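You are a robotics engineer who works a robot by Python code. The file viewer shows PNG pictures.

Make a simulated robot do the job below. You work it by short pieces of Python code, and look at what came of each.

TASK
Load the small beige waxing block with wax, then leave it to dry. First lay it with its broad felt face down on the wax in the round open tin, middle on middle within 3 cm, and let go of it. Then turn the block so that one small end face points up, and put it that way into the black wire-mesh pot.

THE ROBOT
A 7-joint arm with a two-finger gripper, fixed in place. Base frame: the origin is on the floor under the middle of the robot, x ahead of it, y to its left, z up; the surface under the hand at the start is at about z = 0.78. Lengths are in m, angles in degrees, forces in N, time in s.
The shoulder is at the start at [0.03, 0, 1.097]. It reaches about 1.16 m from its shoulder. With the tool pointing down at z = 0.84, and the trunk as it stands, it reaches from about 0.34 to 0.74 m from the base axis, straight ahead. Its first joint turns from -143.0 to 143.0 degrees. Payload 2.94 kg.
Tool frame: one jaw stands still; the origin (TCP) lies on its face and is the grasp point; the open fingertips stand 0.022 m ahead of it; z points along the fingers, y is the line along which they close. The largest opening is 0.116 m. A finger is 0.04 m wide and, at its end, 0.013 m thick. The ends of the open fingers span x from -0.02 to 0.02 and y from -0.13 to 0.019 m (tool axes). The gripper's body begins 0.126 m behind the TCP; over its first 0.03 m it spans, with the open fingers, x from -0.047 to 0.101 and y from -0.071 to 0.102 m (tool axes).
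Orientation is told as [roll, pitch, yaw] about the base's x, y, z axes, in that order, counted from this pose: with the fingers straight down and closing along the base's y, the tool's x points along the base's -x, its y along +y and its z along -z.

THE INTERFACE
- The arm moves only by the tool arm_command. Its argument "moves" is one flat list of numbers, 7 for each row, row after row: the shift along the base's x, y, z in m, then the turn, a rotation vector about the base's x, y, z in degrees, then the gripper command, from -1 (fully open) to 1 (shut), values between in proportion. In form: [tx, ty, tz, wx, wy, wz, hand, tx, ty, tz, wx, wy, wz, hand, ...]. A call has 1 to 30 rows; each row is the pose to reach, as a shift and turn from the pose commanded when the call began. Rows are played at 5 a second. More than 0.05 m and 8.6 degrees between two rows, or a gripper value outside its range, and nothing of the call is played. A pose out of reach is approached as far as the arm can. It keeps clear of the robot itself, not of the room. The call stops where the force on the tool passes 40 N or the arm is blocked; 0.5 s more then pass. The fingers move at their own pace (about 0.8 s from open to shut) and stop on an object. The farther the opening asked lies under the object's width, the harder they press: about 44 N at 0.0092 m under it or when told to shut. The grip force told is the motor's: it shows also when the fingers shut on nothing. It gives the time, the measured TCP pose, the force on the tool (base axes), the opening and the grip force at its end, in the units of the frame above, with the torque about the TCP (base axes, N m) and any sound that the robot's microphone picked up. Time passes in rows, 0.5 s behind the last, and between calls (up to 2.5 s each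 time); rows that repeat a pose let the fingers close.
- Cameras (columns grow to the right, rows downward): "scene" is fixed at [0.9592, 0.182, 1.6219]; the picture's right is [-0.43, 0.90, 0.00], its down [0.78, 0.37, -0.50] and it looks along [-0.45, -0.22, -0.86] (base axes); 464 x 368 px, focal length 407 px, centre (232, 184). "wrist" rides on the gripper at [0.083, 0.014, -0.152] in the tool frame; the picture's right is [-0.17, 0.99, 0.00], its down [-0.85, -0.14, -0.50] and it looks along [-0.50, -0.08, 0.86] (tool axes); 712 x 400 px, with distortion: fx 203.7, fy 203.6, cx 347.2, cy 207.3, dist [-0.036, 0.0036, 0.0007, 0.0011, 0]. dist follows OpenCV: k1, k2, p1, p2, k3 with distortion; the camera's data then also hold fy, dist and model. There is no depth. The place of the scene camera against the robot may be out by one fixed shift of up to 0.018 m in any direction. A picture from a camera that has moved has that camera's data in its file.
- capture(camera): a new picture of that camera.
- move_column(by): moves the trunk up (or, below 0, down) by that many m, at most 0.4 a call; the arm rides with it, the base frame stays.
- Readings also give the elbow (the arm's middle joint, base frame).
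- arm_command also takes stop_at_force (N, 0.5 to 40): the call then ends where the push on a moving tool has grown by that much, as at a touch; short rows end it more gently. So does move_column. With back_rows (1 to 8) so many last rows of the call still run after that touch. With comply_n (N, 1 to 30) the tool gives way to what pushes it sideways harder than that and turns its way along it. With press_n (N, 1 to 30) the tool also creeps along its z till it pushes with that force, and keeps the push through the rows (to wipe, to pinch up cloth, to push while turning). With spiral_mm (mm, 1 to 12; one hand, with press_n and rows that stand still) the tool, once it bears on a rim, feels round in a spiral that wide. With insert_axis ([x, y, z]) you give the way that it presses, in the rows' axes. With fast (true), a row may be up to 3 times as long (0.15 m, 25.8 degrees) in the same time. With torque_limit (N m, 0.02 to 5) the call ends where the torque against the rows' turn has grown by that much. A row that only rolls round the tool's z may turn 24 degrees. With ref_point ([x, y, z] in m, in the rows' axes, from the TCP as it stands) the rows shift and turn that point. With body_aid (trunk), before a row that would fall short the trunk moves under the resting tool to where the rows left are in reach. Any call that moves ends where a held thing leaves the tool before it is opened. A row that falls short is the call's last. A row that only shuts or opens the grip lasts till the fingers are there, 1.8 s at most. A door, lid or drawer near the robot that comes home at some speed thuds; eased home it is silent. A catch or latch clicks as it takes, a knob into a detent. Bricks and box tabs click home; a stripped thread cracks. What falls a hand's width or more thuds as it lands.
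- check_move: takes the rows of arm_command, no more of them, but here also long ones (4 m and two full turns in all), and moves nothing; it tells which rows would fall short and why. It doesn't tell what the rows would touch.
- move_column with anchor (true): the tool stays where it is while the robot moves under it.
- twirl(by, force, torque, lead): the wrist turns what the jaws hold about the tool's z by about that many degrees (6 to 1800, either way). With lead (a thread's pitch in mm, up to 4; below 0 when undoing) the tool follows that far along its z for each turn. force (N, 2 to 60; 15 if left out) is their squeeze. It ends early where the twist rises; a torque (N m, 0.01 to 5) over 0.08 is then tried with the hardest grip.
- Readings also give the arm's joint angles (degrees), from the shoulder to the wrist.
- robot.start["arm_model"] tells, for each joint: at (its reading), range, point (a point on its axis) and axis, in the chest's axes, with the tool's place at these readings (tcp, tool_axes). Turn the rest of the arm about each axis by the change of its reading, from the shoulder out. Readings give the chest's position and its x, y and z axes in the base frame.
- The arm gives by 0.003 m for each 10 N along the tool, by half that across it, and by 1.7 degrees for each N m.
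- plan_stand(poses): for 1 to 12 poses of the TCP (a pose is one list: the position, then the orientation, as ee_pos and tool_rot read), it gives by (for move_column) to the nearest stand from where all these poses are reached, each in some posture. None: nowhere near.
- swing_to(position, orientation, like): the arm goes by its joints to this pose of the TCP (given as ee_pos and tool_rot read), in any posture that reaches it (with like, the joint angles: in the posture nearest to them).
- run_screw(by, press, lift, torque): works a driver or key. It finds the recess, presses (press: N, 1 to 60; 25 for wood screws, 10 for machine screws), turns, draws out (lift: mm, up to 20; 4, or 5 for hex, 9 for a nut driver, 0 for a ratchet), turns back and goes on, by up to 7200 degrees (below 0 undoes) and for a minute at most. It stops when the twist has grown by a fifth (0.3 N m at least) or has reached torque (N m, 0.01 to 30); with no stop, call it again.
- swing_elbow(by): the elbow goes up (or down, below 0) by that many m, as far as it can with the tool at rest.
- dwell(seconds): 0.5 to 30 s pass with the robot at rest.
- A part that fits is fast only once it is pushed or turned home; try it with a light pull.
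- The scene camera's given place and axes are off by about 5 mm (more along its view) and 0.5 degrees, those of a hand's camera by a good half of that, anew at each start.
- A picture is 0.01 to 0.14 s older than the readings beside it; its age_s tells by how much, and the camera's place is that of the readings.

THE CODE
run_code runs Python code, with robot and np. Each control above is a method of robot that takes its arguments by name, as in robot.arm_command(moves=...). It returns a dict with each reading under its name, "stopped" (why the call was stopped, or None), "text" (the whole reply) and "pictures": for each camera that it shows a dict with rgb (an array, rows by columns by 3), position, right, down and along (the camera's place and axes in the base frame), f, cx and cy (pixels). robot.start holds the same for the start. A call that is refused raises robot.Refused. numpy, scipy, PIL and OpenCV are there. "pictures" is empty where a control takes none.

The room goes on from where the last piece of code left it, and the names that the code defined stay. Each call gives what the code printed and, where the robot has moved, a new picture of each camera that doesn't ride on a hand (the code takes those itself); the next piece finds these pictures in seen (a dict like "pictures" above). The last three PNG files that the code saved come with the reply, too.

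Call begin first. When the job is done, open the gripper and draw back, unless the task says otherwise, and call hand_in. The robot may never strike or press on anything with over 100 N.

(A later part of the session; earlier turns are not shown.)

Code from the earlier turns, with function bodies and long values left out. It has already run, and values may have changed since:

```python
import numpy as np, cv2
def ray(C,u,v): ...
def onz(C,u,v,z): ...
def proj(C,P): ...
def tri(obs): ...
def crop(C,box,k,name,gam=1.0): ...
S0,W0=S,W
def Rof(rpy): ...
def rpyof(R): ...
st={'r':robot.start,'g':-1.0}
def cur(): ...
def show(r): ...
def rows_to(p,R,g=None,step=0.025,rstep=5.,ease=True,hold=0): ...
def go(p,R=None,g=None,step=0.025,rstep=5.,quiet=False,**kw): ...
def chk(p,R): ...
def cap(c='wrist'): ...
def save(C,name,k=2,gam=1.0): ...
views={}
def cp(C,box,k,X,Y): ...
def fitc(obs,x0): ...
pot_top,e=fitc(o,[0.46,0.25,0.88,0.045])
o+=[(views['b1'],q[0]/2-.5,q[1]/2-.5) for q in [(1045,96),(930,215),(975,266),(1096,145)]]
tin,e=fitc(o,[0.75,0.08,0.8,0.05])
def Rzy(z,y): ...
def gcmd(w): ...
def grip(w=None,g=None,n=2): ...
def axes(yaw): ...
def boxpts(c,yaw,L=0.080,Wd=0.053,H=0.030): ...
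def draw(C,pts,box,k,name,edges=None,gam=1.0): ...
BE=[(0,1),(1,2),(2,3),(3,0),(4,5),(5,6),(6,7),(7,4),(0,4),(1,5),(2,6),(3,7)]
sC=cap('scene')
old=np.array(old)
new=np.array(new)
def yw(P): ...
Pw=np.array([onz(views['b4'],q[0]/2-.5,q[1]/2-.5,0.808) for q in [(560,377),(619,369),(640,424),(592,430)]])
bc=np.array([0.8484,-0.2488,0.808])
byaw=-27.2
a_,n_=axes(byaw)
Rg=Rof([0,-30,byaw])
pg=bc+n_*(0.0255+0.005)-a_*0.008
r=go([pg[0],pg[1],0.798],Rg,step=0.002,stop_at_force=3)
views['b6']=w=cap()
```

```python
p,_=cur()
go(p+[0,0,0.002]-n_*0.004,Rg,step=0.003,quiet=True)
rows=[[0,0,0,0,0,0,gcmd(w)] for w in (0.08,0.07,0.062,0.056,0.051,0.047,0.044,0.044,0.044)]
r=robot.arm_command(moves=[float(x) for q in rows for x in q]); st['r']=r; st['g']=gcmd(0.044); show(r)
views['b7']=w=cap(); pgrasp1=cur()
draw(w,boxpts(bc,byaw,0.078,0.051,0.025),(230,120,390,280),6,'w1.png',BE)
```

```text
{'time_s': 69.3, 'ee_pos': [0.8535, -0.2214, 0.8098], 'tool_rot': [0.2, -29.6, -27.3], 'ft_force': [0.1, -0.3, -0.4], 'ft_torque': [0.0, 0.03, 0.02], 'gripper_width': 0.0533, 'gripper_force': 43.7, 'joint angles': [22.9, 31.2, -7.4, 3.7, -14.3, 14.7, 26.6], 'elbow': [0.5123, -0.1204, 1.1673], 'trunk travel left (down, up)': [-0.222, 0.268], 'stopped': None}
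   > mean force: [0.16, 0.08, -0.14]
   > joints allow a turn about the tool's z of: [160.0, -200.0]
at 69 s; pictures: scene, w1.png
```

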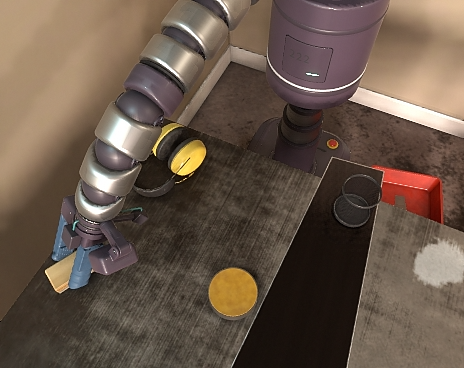

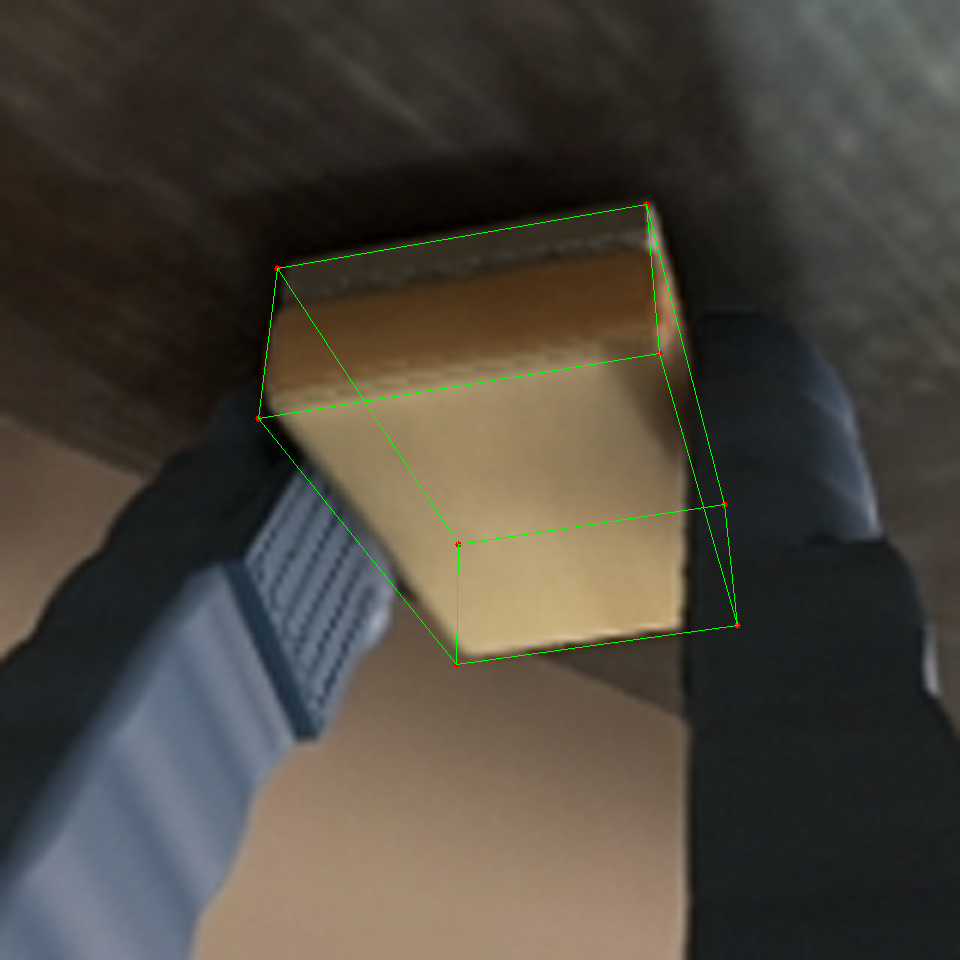

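```python
p,_=cur()
go(p+[0,0,0.03],Rg,step=0.006,quiet=True)
r=go(p+[-0.02,0.02,0.08],Rg,step=0.015)
r=robot.dwell(seconds=1.5); st['r']=r; show(r)
views['b8']=w=cap()
# block corners in tool frame at grasp
pt,Rt=pgrasp1
Bt=(boxpts(bc+n_*0.002,byaw,0.078,0.051,0.025)-pt)@Rt
p,R=cur()
draw(w,Bt@R.T+p,(230,120,390,280),6,'w1.png',BE)
print(Bt.mean(0))
```

```text
{'time_s': 73.2, 'ee_pos': [0.833, -0.2016, 0.8917], 'tool_rot': [-0.4, -30.0, -27.0], 'ft_force': [0.1, 0.5, -0.5], 'ft_torque': [0.03, 0.04, -0.01], 'gripper_width': 0.0533, 'gripper_force': 43.0, 'joint angles': [22.4, 25.4, -8.5, 9.1, -11.4, 13.0, 29.4], 'elbow': [0.4977, -0.0989, 1.263], 'trunk travel left (down, up)': [-0.222, 0.268], 'stopped': None}
   > joints allow a turn about the tool's z of: [160.0, -200.0]
{'time_s': 74.7, 'ee_pos': [0.8331, -0.2019, 0.8913], 'tool_rot': [-0.4, -30.0, -27.0], 'ft_force': [-0.1, 1.0, -0.6], 'ft_torque': [0.03, 0.0, -0.01], 'gripper_width': 0.0533, 'gripper_force': 43.3, 'joint angles': [22.4, 25.5, -8.5, 9.1, -11.4, 13.0, 29.3], 'elbow': [0.4977, -0.0989, 1.263], 'trunk travel left (down, up)': [-0.222, 0.268], 'stopped': None}
   > mean force: [0.0, -0.13, -0.64]
[ 0.0001 -0.0247  0.0163]
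at 75 s; pictures: scene, w1.png
```

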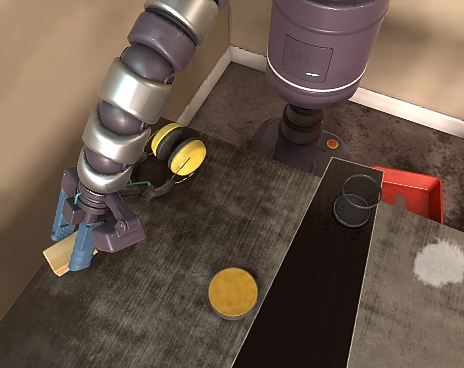

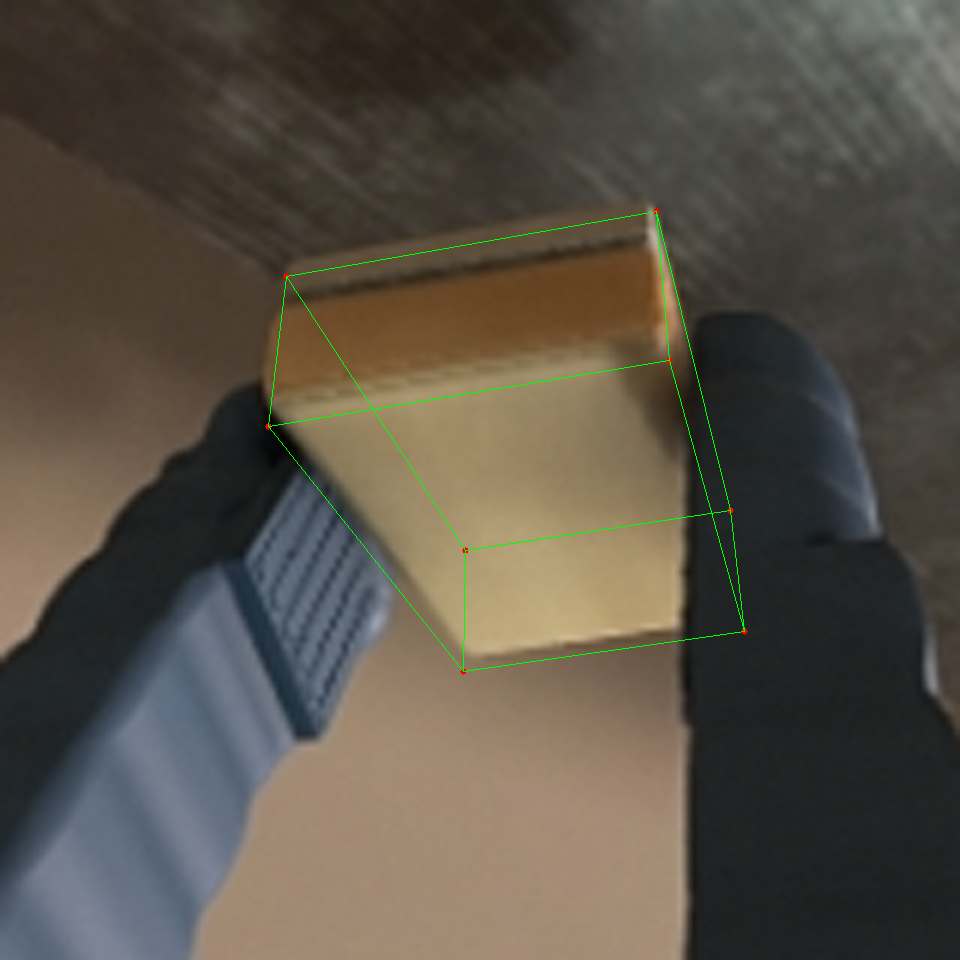

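```python
tc=np.array([0.7521,0.0781,0.805])
for psi in (-40,-20,0,20,40):
    a,n=axes(psi); q=tc+n*0.0265-a*0.044; q[2]=0.828
    print('grip2',psi,q,chk(q,Rof([0,0,psi]))[:110],'|',robot.plan_stand(poses=[list(map(float,q))+[0,0,psi]])['text'])
pc=np.array([0.462,0.242,0.895])
for phi in range(-90,181,30):
    a,n=axes(phi); R=Rzy(a,-n); q=pc+R[:,1]*0.0265-a*0.012
    print('pot',phi,rpyof(R).round(0),chk(q,R)[:230],'|',robot.plan_stand(poses=[list(map(float,q))+list(map(float,rpyof(R)))])['text'])
```

```text
grip2 -40 [0.7354 0.1267 0.828 ] every row is in reach | by: 0.0
grip2 -20 [0.7198 0.1181 0.828 ] every row is in reach | by: 0.0
grip2 0 [0.7081 0.1046 0.828 ] every row is in reach | by: 0.0
grip2 20 [0.7017 0.088  0.828 ] every row is in reach | by: 0.0
grip2 40 [0.7014 0.0701 0.828 ] every row is in reach | by: 0.0
solution.py:74: UserWarning: Gimbal lock detected. Setting third angle to zero since it is not possible to uniquely determine all angles.
pot -90 [-90.  90.   0.] would fall short: row 1 (row 1: joint 6 at its end (1 is at the shoulder); short by 0.225 m and 56.0 degrees; no clear posture reaches the last pose from here; it does with the tool turned by [0.0, 0.0, 30.0] degrees about the bas | by: None
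pot -60 [-120.   90.    0.] every row is in reach | by: 0.0
pot -30 [-150.   90.    0.] every row is in reach | by: 0.0
pot 0 [180.  90.   0.] would fall short: row 1 (row 1: joint 4 at its end (1 is at the shoulder); short by 0.218 m and 64.0 degrees; another posture of the arm reaches the last pose; with body_aid the robot looks for a place from which the rows are in r | by: 0.0
pot 30 [150.  90.   0.] would fall short: row 1 (row 1: joint 4 at its end (1 is at the shoulder); short by 0.061 m and 16.0 degrees; another posture of the arm reaches the last pose; with body_aid the robot looks for a place from which the rows are in r | by: None
pot 60 [120.  90.   0.] every row is in reach | by: 0.0
pot 90 [90. 90.  0.] every row is in reach | by: 0.0
pot 120 [60. 90.  0.] every row is in reach | by: 0.0
pot 150 [30. 90.  0.] would fall short: row 1 (row 1: joint 6 at its end (1 is at the shoulder); short by 0.39 m and 81.0 degrees; no clear posture reaches the last pose from here; it does with the tool turned by [0.0, 0.0, -30.0] degrees about the bas | by: None
pot 180 [ 0. 90.  0.] would fall short: row 1 (row 1: the arm can't take that pose from this posture; short by 0.419 m and 86.0 degrees; no clear posture reaches the last pose from here; with body_aid the robot looks for a place from which the rows are | by: None
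at 75 s; pictures: scene
```

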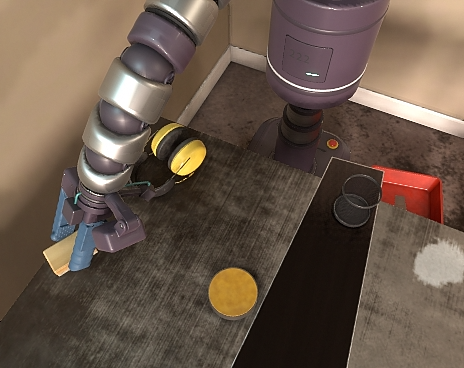

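```python
import warnings; warnings.filterwarnings('ignore')
psi=-10.; Rt1=Rof([0,-29.8,psi]); cb=np.array([0.0005,-0.026,0.0155])
ptin=np.array([tin[0],tin[1],0.805+0.0125])-Rt1@cb; print(ptin)
go([0.78,-0.05,0.91],Rof([0,-29.8,-18]),quiet=True,step=0.025)
go(ptin+[0,0,0.045],Rt1,step=0.02)
views['t3']=w=cap(); p,R=cur()
def circ(c,r,n=36): t=np.arange(n)*2*np.pi/n; return np.stack([c[0]+r*np.cos(t),c[1]+r*np.sin(t),np.full(n,c[2])],1)
draw(w,np.vstack([Bt@R.T+p,circ(tin[:3],tin[3])]),(220,70,420,270),5,'w1.png',BE)
```

```text
[0.7495 0.105  0.8312]
{'time_s': 80.4, 'ee_pos': [0.7516, 0.1065, 0.8752], 'tool_rot': [0.1, -30.2, -10.0], 'ft_force': [-0.6, -1.0, -1.0], 'ft_torque': [0.04, 0.0, 0.02], 'gripper_width': 0.0533, 'gripper_force': 43.2, 'joint angles': [8.7, 20.0, -20.2, 17.6, -2.0, 6.6, 43.6], 'elbow': [0.4434, 0.1122, 1.3005], 'trunk travel left (down, up)': [-0.222, 0.268], 'stopped': None}
   > joints allow a turn about the tool's z of: [130.0, -230.0]
at 80 s; pictures: scene, w1.png
```

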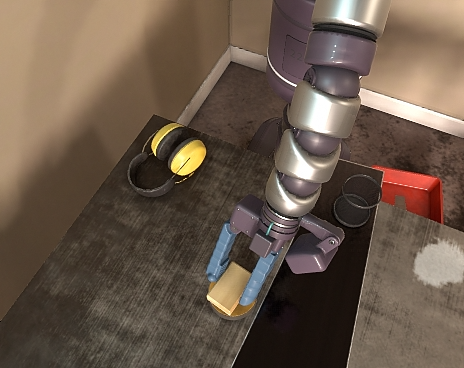

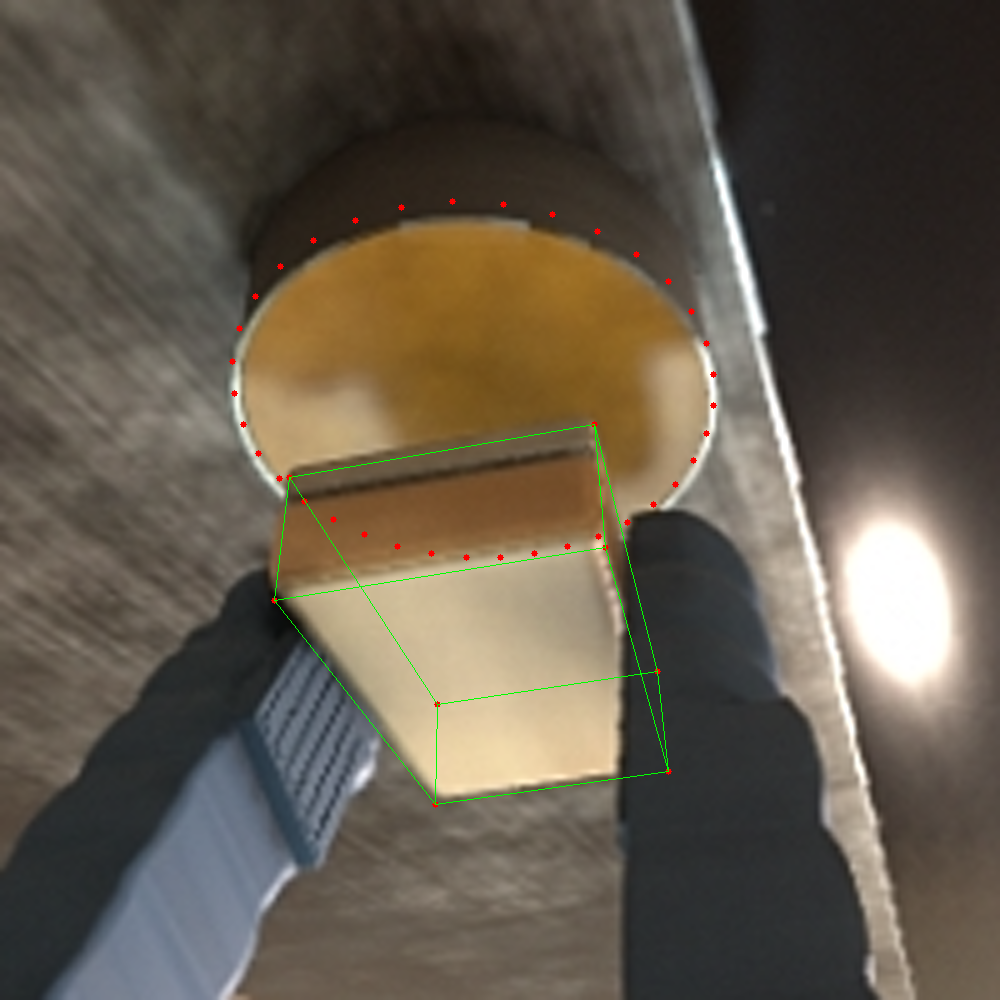

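```python
o3=[cp(views['t3'],(220,70),5,*q) for q in [(465,221),(330,252),(250,322),(236,390),(275,485),(590,245),(690,325),(714,400),(672,503)]]
tin2,e=fitc(o+o3,tin);print(tin2,e)
ptin=np.array([tin2[0],tin2[1],0.808+0.0125])-Rt1@cb; print(ptin)
go(ptin+[0,0,0.014],Rt1,step=0.008,quiet=True)
r=go(ptin+[0,0,-0.010],Rt1,step=0.0015,stop_at_force=3)
r=robot.dwell(seconds=1); st['r']=r; show(r)
views['t4']=w=cap(); p,R=cur()
draw(w,np.vstack([Bt@R.T+p,circ(tin2[:3],tin2[3])]),(220,70,420,270),5,'w1.png',BE)
```

```text
[0.7518 0.0781 0.806  0.0498] 0.0026713367355012674
[0.7492 0.1049 0.8342]
{'time_s': 84.8, 'ee_pos': [0.7502, 0.1041, 0.8378], 'tool_rot': [-0.4, -29.7, -9.7], 'ft_force': [1.2, 0.7, -0.6], 'ft_torque': [0.07, 0.0, 0.02], 'gripper_width': 0.0533, 'gripper_force': 43.5, 'joint angles': [12.9, 21.6, -23.1, 16.5, -7.2, 6.7, 50.0], 'elbow': [0.4469, 0.1098, 1.2662], 'trunk travel left (down, up)': [-0.222, 0.268], 'stopped': "stopped in row 11: the force on the tool changed by as much as was asked; the commanded pose now lies on the row's line, as far along as the tool got"}
   > joints allow a turn about the tool's z of: [120.0, -240.0]
   > stopped in row 11: the force on the tool changed by as much as was asked; the commanded pose now lies on the row's line, as far along as the tool got
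{'time_s': 85.8, 'ee_pos': [0.7473, 0.1053, 0.8386], 'tool_rot': [-0.4, -29.7, -9.8], 'ft_force': [0.7, -0.2, -1.0], 'ft_torque': [0.0, 0.03, 0.02], 'gripper_width': 0.0533, 'gripper_force': 42.9, 'joint angles': [12.8, 21.6, -23.1, 16.5, -7.1, 6.7, 50.2], 'elbow': [0.4464, 0.1066, 1.2694], 'trunk travel left (down, up)': [-0.222, 0.268], 'stopped': None}
   > mean force: [-0.11, -0.27, -0.14]
at 86 s; pictures: scene, w1.png
```

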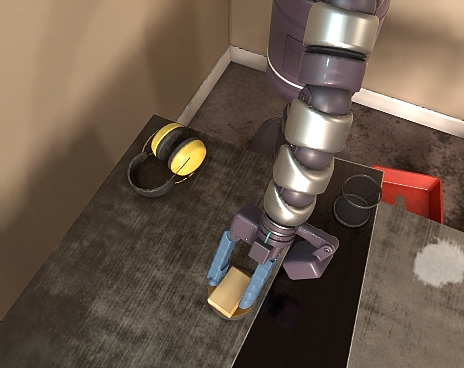

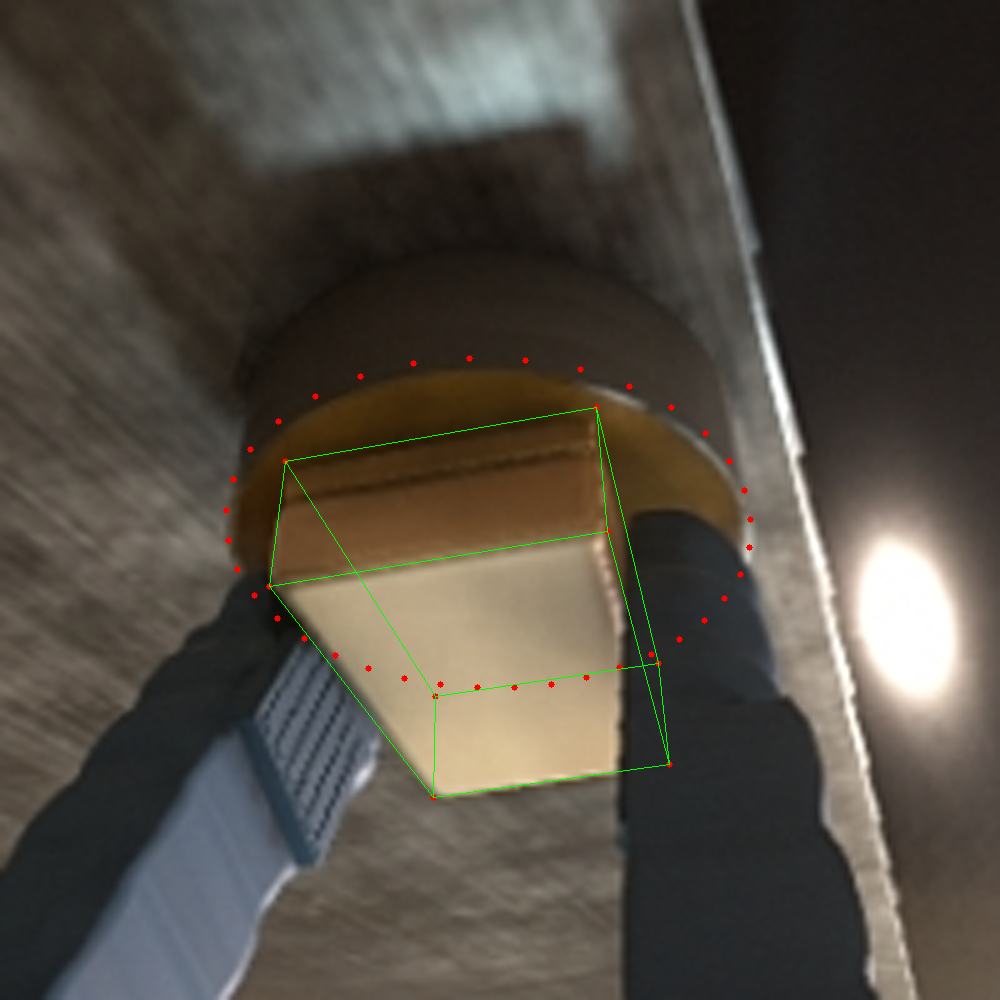

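```python
rows=[[0,0,0,0,0,0,gcmd(w)] for w in (0.049,0.053,0.057,0.064,0.072,0.08,0.08)]
r=robot.arm_command(moves=[float(x) for q in rows for x in q]); st['r']=r; st['g']=gcmd(0.08); show(r)
a_,n_=axes(psi); p,R=cur()
go(p+n_*0.006+[0,0,0.002],Rt1,step=0.003,quiet=True)
go(p+n_*0.008+[0,0,0.06],Rt1,step=0.012,quiet=True)
go([0.715,0.13,0.92],Rof([0,-5,psi]),step=0.02)
r=robot.dwell(seconds=4); st['r']=r
views['t5']=w=cap(); s=cap('scene')
bc2=np.array([tin2[0],tin2[1],0.807+0.025])
draw(w,np.vstack([boxpts(bc2,psi,0.078,0.051,0.025),circ(np.r_[tin2[:2],0.807],tin2[3])]),(240,110,380,250),7,'w1.png',BE)
crop(s,(190,250,280,340),10,'s.png')
```

```text
{'time_s': 88.0, 'ee_pos': [0.7498, 0.1045, 0.8376], 'tool_rot': [0.2, -29.6, -10.0], 'ft_force': [0.2, 0.0, 0.3], 'ft_torque': [-0.02, 0.01, 0.0], 'gripper_width': 0.0795, 'gripper_force': 0.0, 'joint angles': [12.4, 21.5, -22.6, 16.7, -6.4, 6.4, 49.2], 'elbow': [0.4485, 0.1015, 1.269], 'trunk travel left (down, up)': [-0.222, 0.268], 'stopped': None}
   > mean force: [0.06, -0.05, -0.04]
   > joints allow a turn about the tool's z of: [120.0, -240.0]
{'time_s': 93.6, 'ee_pos': [0.7123, 0.1313, 0.9206], 'tool_rot': [-0.2, -5.1, -10.0], 'ft_force': [0.3, -0.5, -0.7], 'ft_torque': [0.0, 0.02, 0.02], 'gripper_width': 0.0795, 'gripper_force': 0.0, 'joint angles': [2.4, 22.7, -10.2, 9.1, 5.4, 23.3, 25.4], 'elbow': [0.4846, 0.0832, 1.3234], 'trunk travel left (down, up)': [-0.222, 0.268], 'stopped': None}
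   > joints allow a turn about the tool's z of: [150.0, -200.0]
at 98 s; pictures: scene, w1.png, s.png
```

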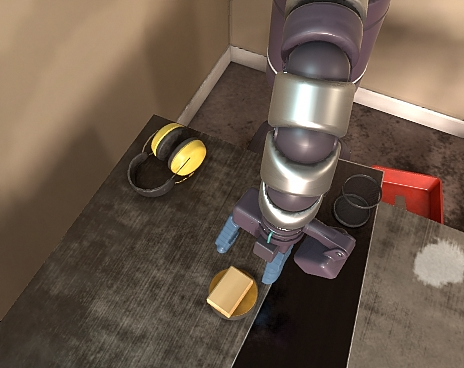

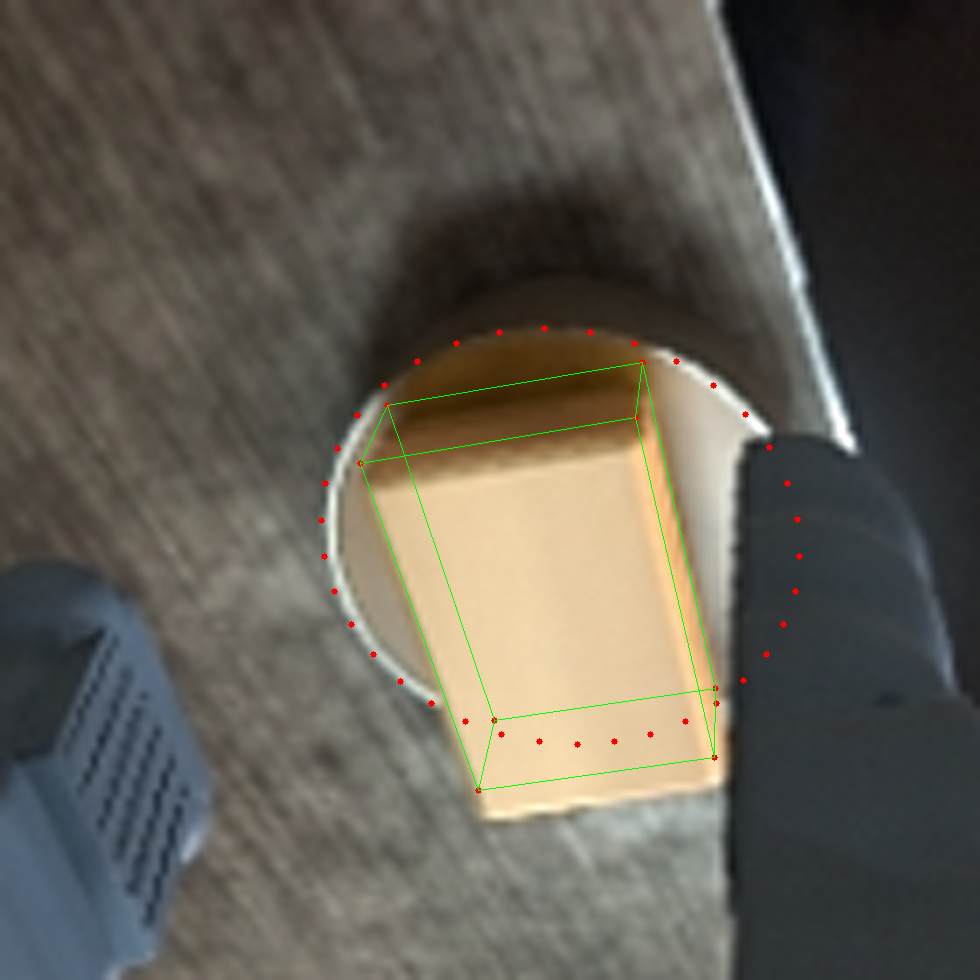

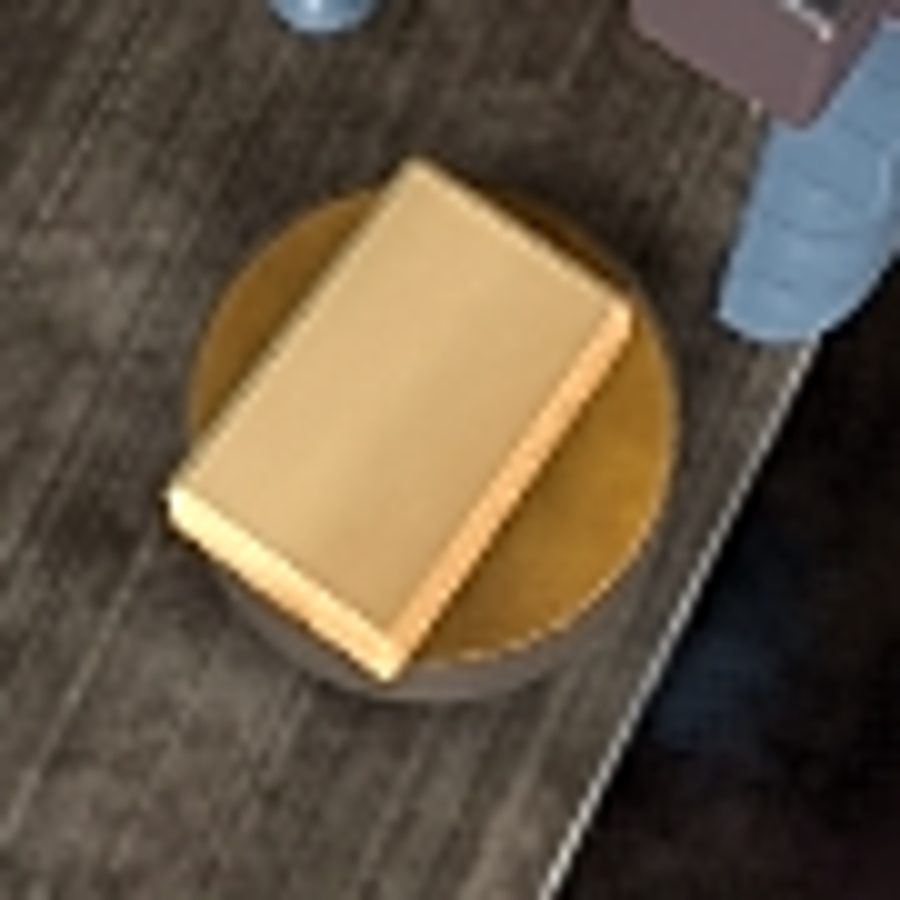

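```python
Pw=np.array([onz(*cp(views['t5'],(240,110),7,*q),0.831) for q in [(366,487),(648,440),(724,783),(483,821)]]);print(Pw,Pw.mean(0),yw(Pw),[np.linalg.norm(Pw[i]-Pw[(i+1)%4]) for i in range(4)])
bc2=Pw.mean(0); print('offset from tin middle',bc2[:2]-tin2[:2])
psi2=yw(Pw); a_,n_=axes(psi2); Rg2=Rof([0,0,psi2])
pg2=bc2+n_*(0.0265+0.005)-a_*0.041; pg2[2]=0.807+0.022+0.002
print(pg2,chk(pg2,Rg2))
go(pg2+[0,0,0.035],Rg2,step=0.015)
views['t6']=w=cap()
draw(w,np.vstack([boxpts(bc2,psi2,0.078,0.051,0.025),circ(np.r_[tin2[:2],0.807],tin2[3])]),(230,120,390,280),6,'w1.png',BE)
```

```text
[[0.714  0.0579 0.831 ]
 [0.7231 0.1102 0.831 ]
 [0.8025 0.0956 0.831 ]
 [0.7945 0.0429 0.831 ]] [0.7585 0.0767 0.831 ] -10.508489462653987 [np.float64(0.05304745639226714), np.float64(0.08077034890752025), np.float64(0.053254142822355986), np.float64(0.08183704732227931)]
offset from tin middle [ 0.0067 -0.0014]
[0.724  0.1151 0.831 ] every row is in reach
{'time_s': 99.5, 'ee_pos': [0.7246, 0.1151, 0.8668], 'tool_rot': [0.1, -0.2, -10.5], 'ft_force': [-0.3, 0.0, 1.3], 'ft_torque': [-0.02, 0.01, 0.02], 'gripper_width': 0.0795, 'gripper_force': 0.1, 'joint angles': [3.4, 27.2, -8.8, 4.5, 2.8, 26.6, 24.0], 'elbow': [0.5156, 0.0632, 1.2564], 'trunk travel left (down, up)': [-0.222, 0.268], 'stopped': None}
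   > joints allow a turn about the tool's z of: [160.0, -200.0]
at 99 s; pictures: scene, w1.png
```

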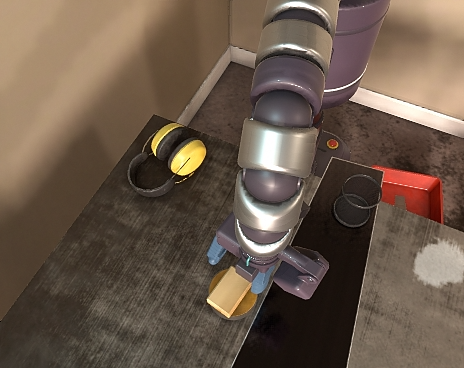

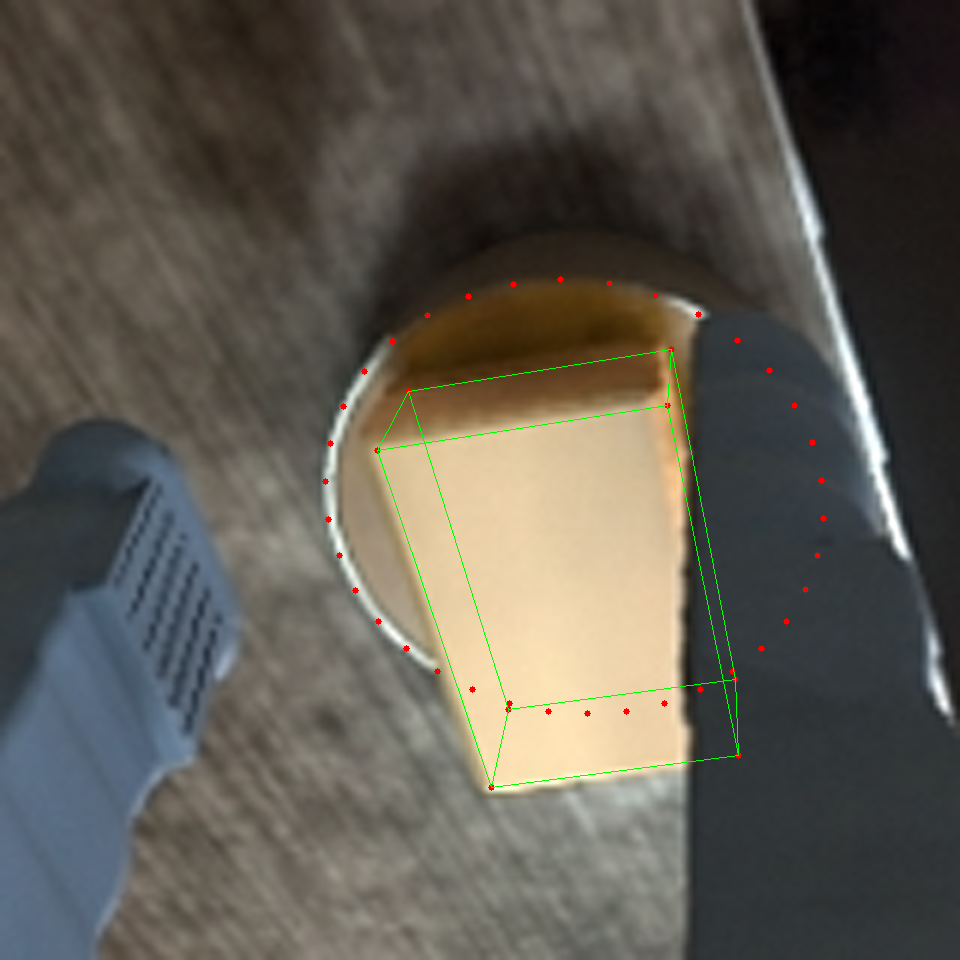

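```python
p,R=cur()
tp=np.array([[0.02,0,0.022],[0.017,0,0.022],[-0.02,0,0.022],[0.02,0,-0.06]])
print(proj(views['t6'],tp@R.T+p))
pg2=bc2+n_*(0.0265+0.004)-a_*0.042; pg2[2]=0.807+0.022+0.002
go(pg2+[0,0,0.010],Rg2,step=0.008,quiet=True)
r=go(pg2,Rg2,step=0.0015,stop_at_force=2.5)
views['t7']=w=cap(); p,R=cur()
draw(w,np.vstack([boxpts(bc2,psi2,0.080,0.053,0.025),tp@R.T+p]),(230,140,400,310),6,'w1.png',BE,gam=0.7)
crop(cap('scene'),(190,240,290,340),9,'s.png')
```

```text
[[342.8749 171.1184]
 [343.453  174.2176]
 [349.9115 208.818 ]
 [340.0356 222.5617]]
{'time_s': 103.6, 'ee_pos': [0.7207, 0.1142, 0.8308], 'tool_rot': [0.0, 0.2, -10.4], 'ft_force': [-0.5, 0.1, -0.1], 'ft_torque': [-0.02, 0.02, 0.01], 'gripper_width': 0.0795, 'gripper_force': 0.1, 'joint angles': [3.4, 28.3, -8.9, 4.5, 1.7, 25.7, 24.3], 'elbow': [0.5165, 0.0626, 1.2289], 'trunk travel left (down, up)': [-0.222, 0.268], 'stopped': None}
   > joints allow a turn about the tool's z of: [160.0, -200.0]
at 104 s; pictures: scene, w1.png, s.png
```

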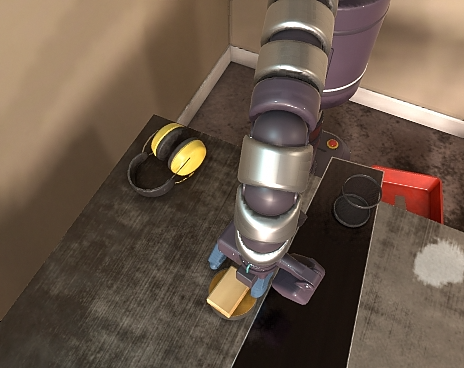

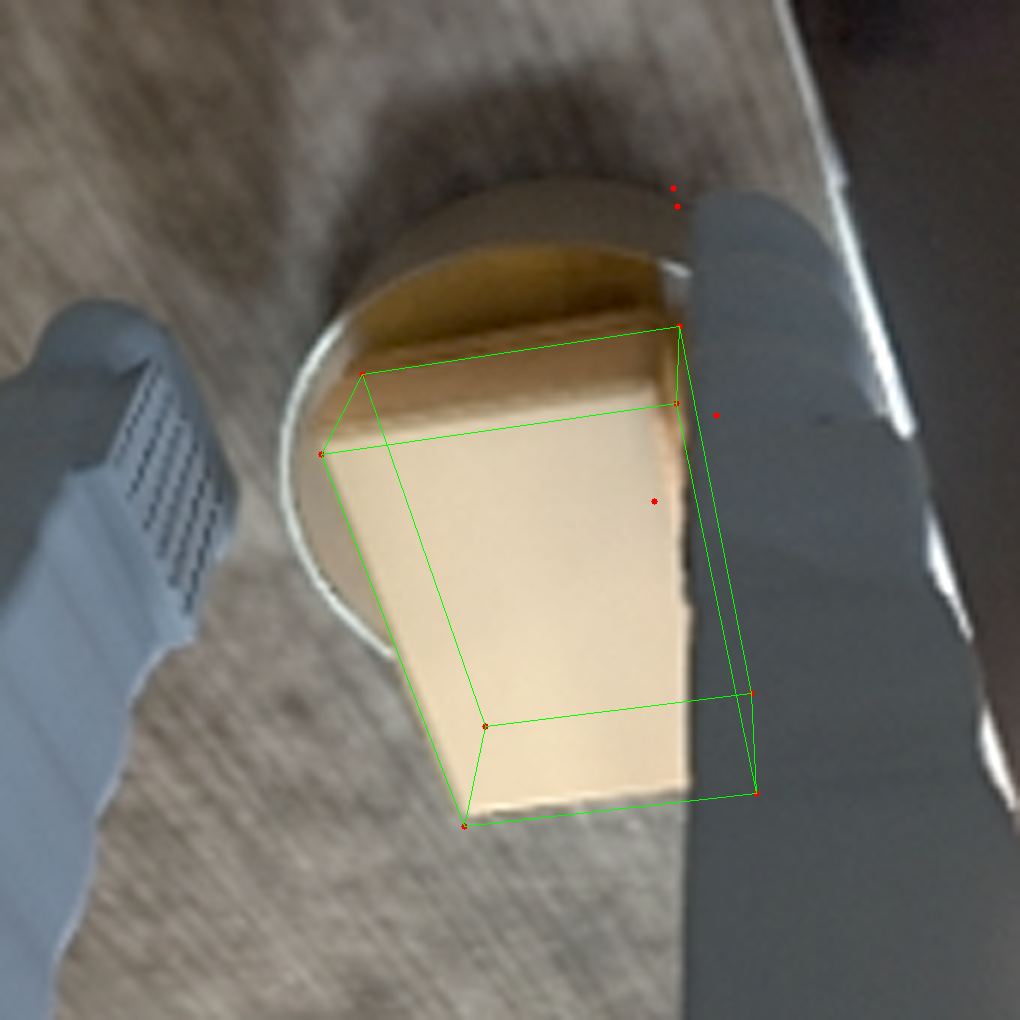

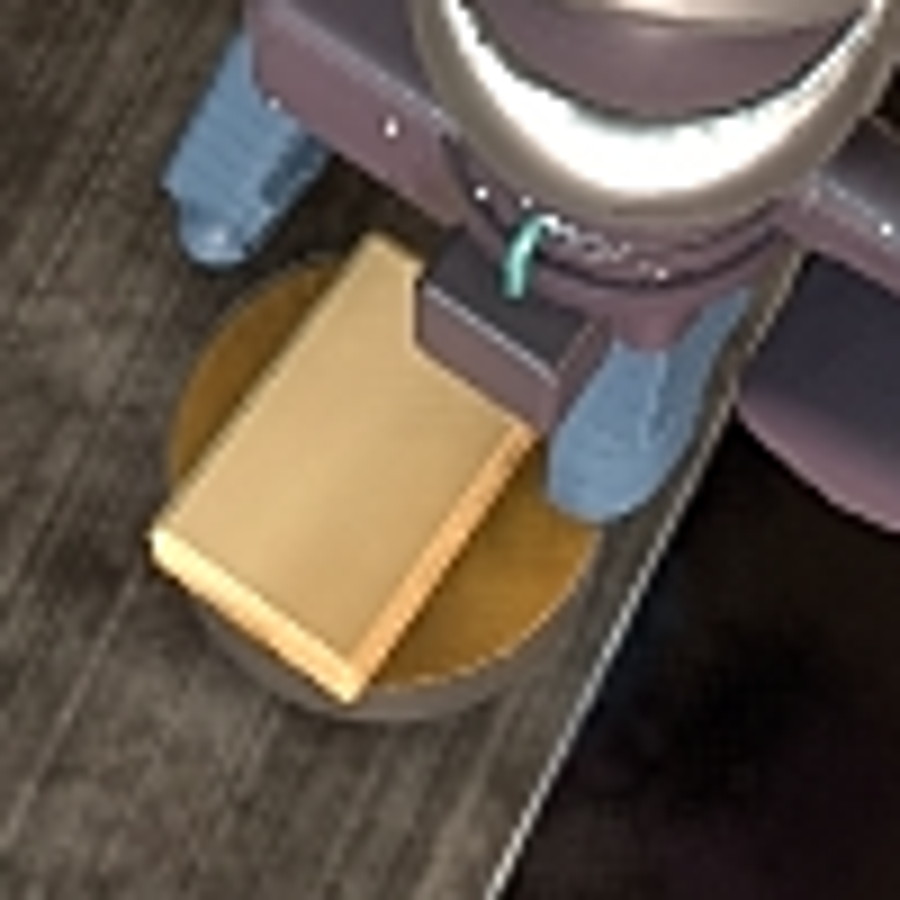

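```python
p,_=cur()
go(p-n_*0.0045,Rg2,step=0.002,quiet=True)
rows=[[0,0,0,0,0,0,gcmd(w)] for w in (0.072,0.065,0.060,0.056,0.052,0.049,0.046,0.046,0.046)]
r=robot.arm_command(moves=[float(x) for q in rows for x in q]); st['r']=r; st['g']=gcmd(0.046); show(r)
wa=cap(); pgrasp2=cur(); pt,Rt=pgrasp2
Bt2=(boxpts(bc2-a_*0.0015,psi2,0.080,0.053,0.025)-pt)@Rt; print(Bt2)
draw(wa,Bt2@Rt.T+pt,(230,140,400,310),5,'w1.png',BE,gam=0.7)
go(pt+[0,0,0.008],Rg2,step=0.002,quiet=True)
r=robot.dwell(seconds=2); st['r']=r; show(r)
wb=cap(); p,R=cur()
draw(wb,Bt2@R.T+p,(230,140,400,310),5,'w2.png',BE,gam=0.7)
```

```text
{'time_s': 107.6, 'ee_pos': [0.7227, 0.111, 0.8314], 'tool_rot': [-0.1, -0.2, -10.9], 'ft_force': [-0.2, -0.7, 2.7], 'ft_torque': [0.01, -0.06, -0.07], 'gripper_width': 0.0538, 'gripper_force': 34.1, 'joint angles': [3.5, 28.0, -8.8, 5.0, 1.7, 25.1, 24.5], 'elbow': [0.5164, 0.0621, 1.2318], 'trunk travel left (down, up)': [-0.222, 0.268], 'stopped': None}
   > mean force: [-0.07, 0.37, 2.13]
   > joints allow a turn about the tool's z of: [160.0, -200.0]
[[-0.0004 -0.0537  0.0005]
 [ 0.     -0.0007  0.0004]
 [-0.08   -0.0002  0.0007]
 [-0.0804 -0.0532  0.0008]
 [-0.0003 -0.0537  0.0255]
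 [ 0.0001 -0.0007  0.0254]
 [-0.0799 -0.0001  0.0257]
 [-0.0803 -0.0531  0.0258]]
{'time_s': 111.4, 'ee_pos': [0.7208, 0.1108, 0.8398], 'tool_rot': [-0.2, -0.1, -10.4], 'ft_force': [0.1, -0.7, -0.9], 'ft_torque': [-0.01, 0.01, -0.01], 'gripper_width': 0.0538, 'gripper_force': 34.4, 'joint angles': [3.7, 27.8, -8.9, 5.0, 2.0, 25.5, 23.9], 'elbow': [0.5164, 0.0638, 1.2399], 'trunk travel left (down, up)': [-0.222, 0.268], 'stopped': None}
   > mean force: [-0.04, -0.11, -0.95]
at 111 s; pictures: scene, w1.png, w2.png
```

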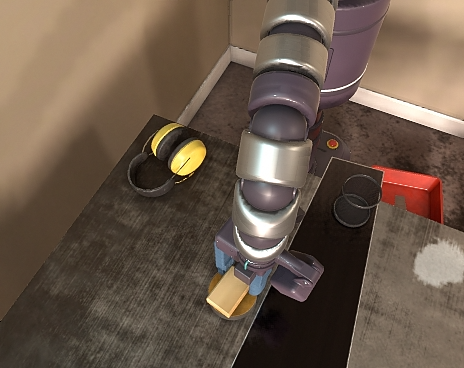

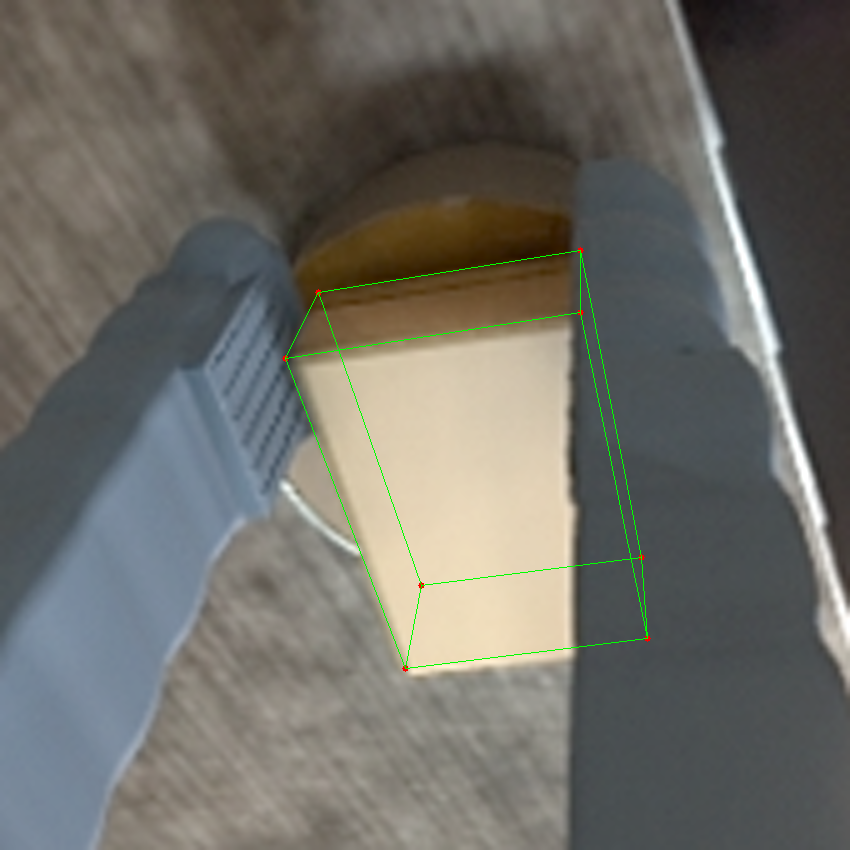

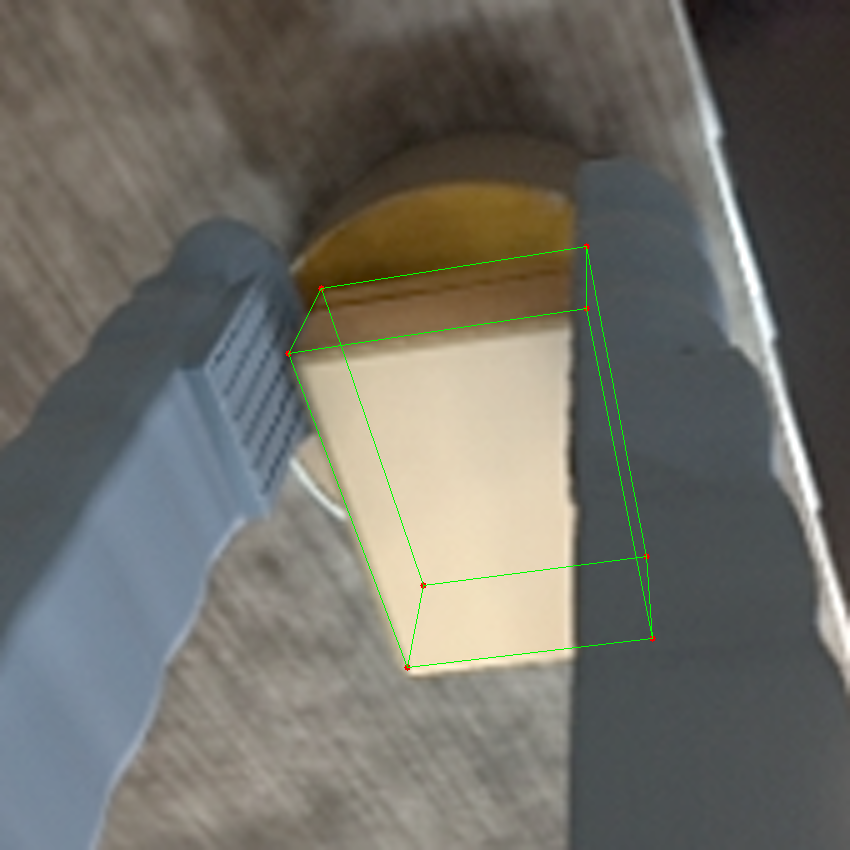

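```python
go(pt+[-0.01,0,0.05],Rg2,step=0.01,quiet=True)
go([0.66,0.07,0.96],Rg2,step=0.02)
def chkrows(p,R,step=0.03,rstep=7):
    rows=rows_to(p,R,None,step,rstep,ease=False)
    return robot.check_move(moves=[float(x) for q in rows for x in q])['text']
for phi in (70,80,90,100):
    a,n=axes(phi); Rp=Rzy(a,-n)
    print(phi,chkrows([0.53,0.19,1.03],Rp)[:300])
wb=cap(); p,R=cur()
draw(wb,Bt2@R.T+p,(230,140,400,310),5,'w2.png',BE,gam=0.7)
```

```text
{'time_s': 115.7, 'ee_pos': [0.6611, 0.0712, 0.9583], 'tool_rot': [-0.1, 0.1, -10.4], 'ft_force': [-0.4, -0.2, -1.0], 'ft_torque': [0.05, 0.01, 0.01], 'gripper_width': 0.0538, 'gripper_force': 34.5, 'joint angles': [4.6, 19.1, -8.4, 12.9, 9.5, 23.5, 16.9], 'elbow': [0.4647, 0.0478, 1.3771], 'trunk travel left (down, up)': [-0.222, 0.268], 'stopped': None}
   > joints allow a turn about the tool's z of: [150.0, -190.0]
70 every row is in reach
80 every row is in reach
90 every row is in reach
100 every row is in reach
at 116 s; pictures: scene, w2.png
```

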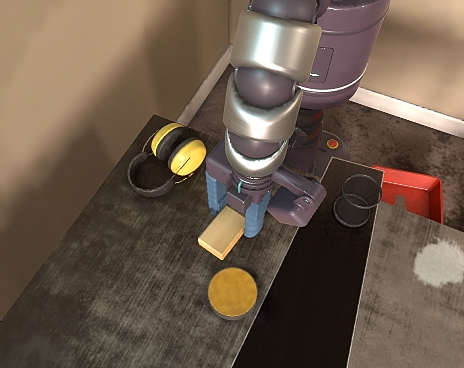

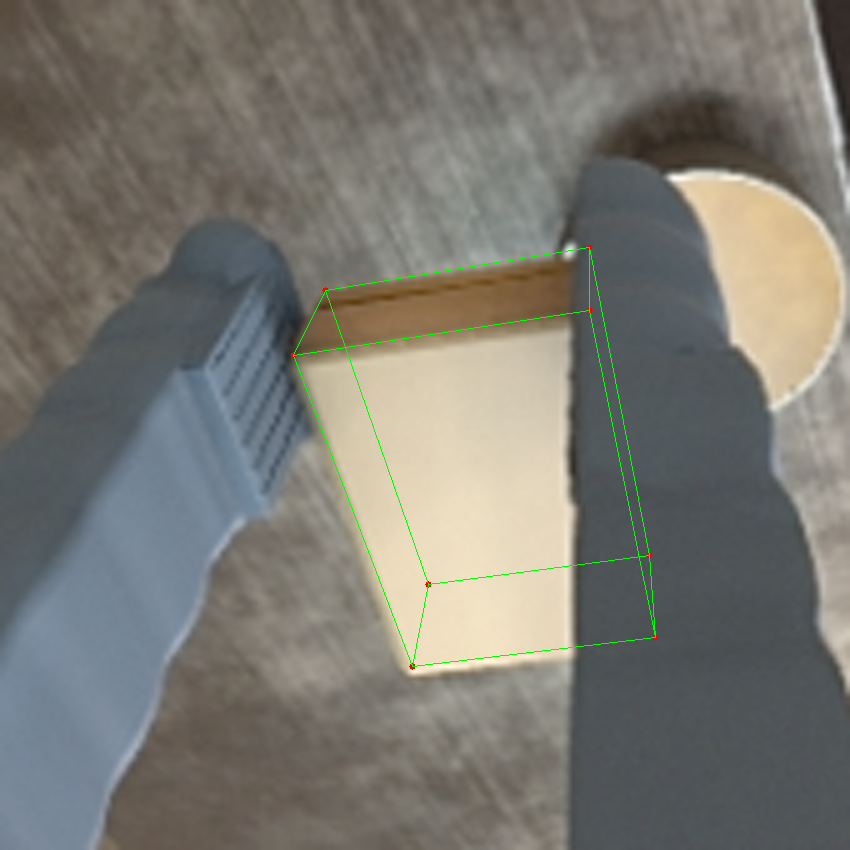

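```python
phi=85; a,n=axes(phi); Rp=Rzy(a,-n)
r=go([0.56,0.17,1.04],Rp,step=0.02,rstep=4.5)
r=go([0.56,0.17,1.04],Rp,quiet=True)
wb=cap(); p,R=cur(); print(R)
draw(wb,np.vstack([Bt2@R.T+p,circ(pot_top[:3]+[0,0,0.004],pot_top[3])]),(0,0,712,400),2,'w2.png',BE,gam=0.7)
save(cap('scene'),'s.png',3)
```

```text
{'time_s': 123.6, 'ee_pos': [0.5604, 0.1699, 1.0407], 'tool_rot': [-174.9, 89.9, 90.0], 'ft_force': [0.4, -0.3, -0.6], 'ft_torque': [-0.01, -0.01, -0.01], 'gripper_width': 0.0538, 'gripper_force': 34.0, 'joint angles': [-3.0, 22.1, 23.9, 20.4, 49.6, 30.7, 29.8], 'elbow': [0.4153, -0.1662, 1.2356], 'trunk travel left (down, up)': [-0.222, 0.268], 'stopped': None}
   > joints allow a turn about the tool's z of: [150.0, -210.0]
[[-0.0001  0.996   0.0889]
 [-0.0017 -0.0889  0.996 ]
 [ 1.     -0.      0.0017]]
at 124 s; pictures: scene, w2.png, s.png
```

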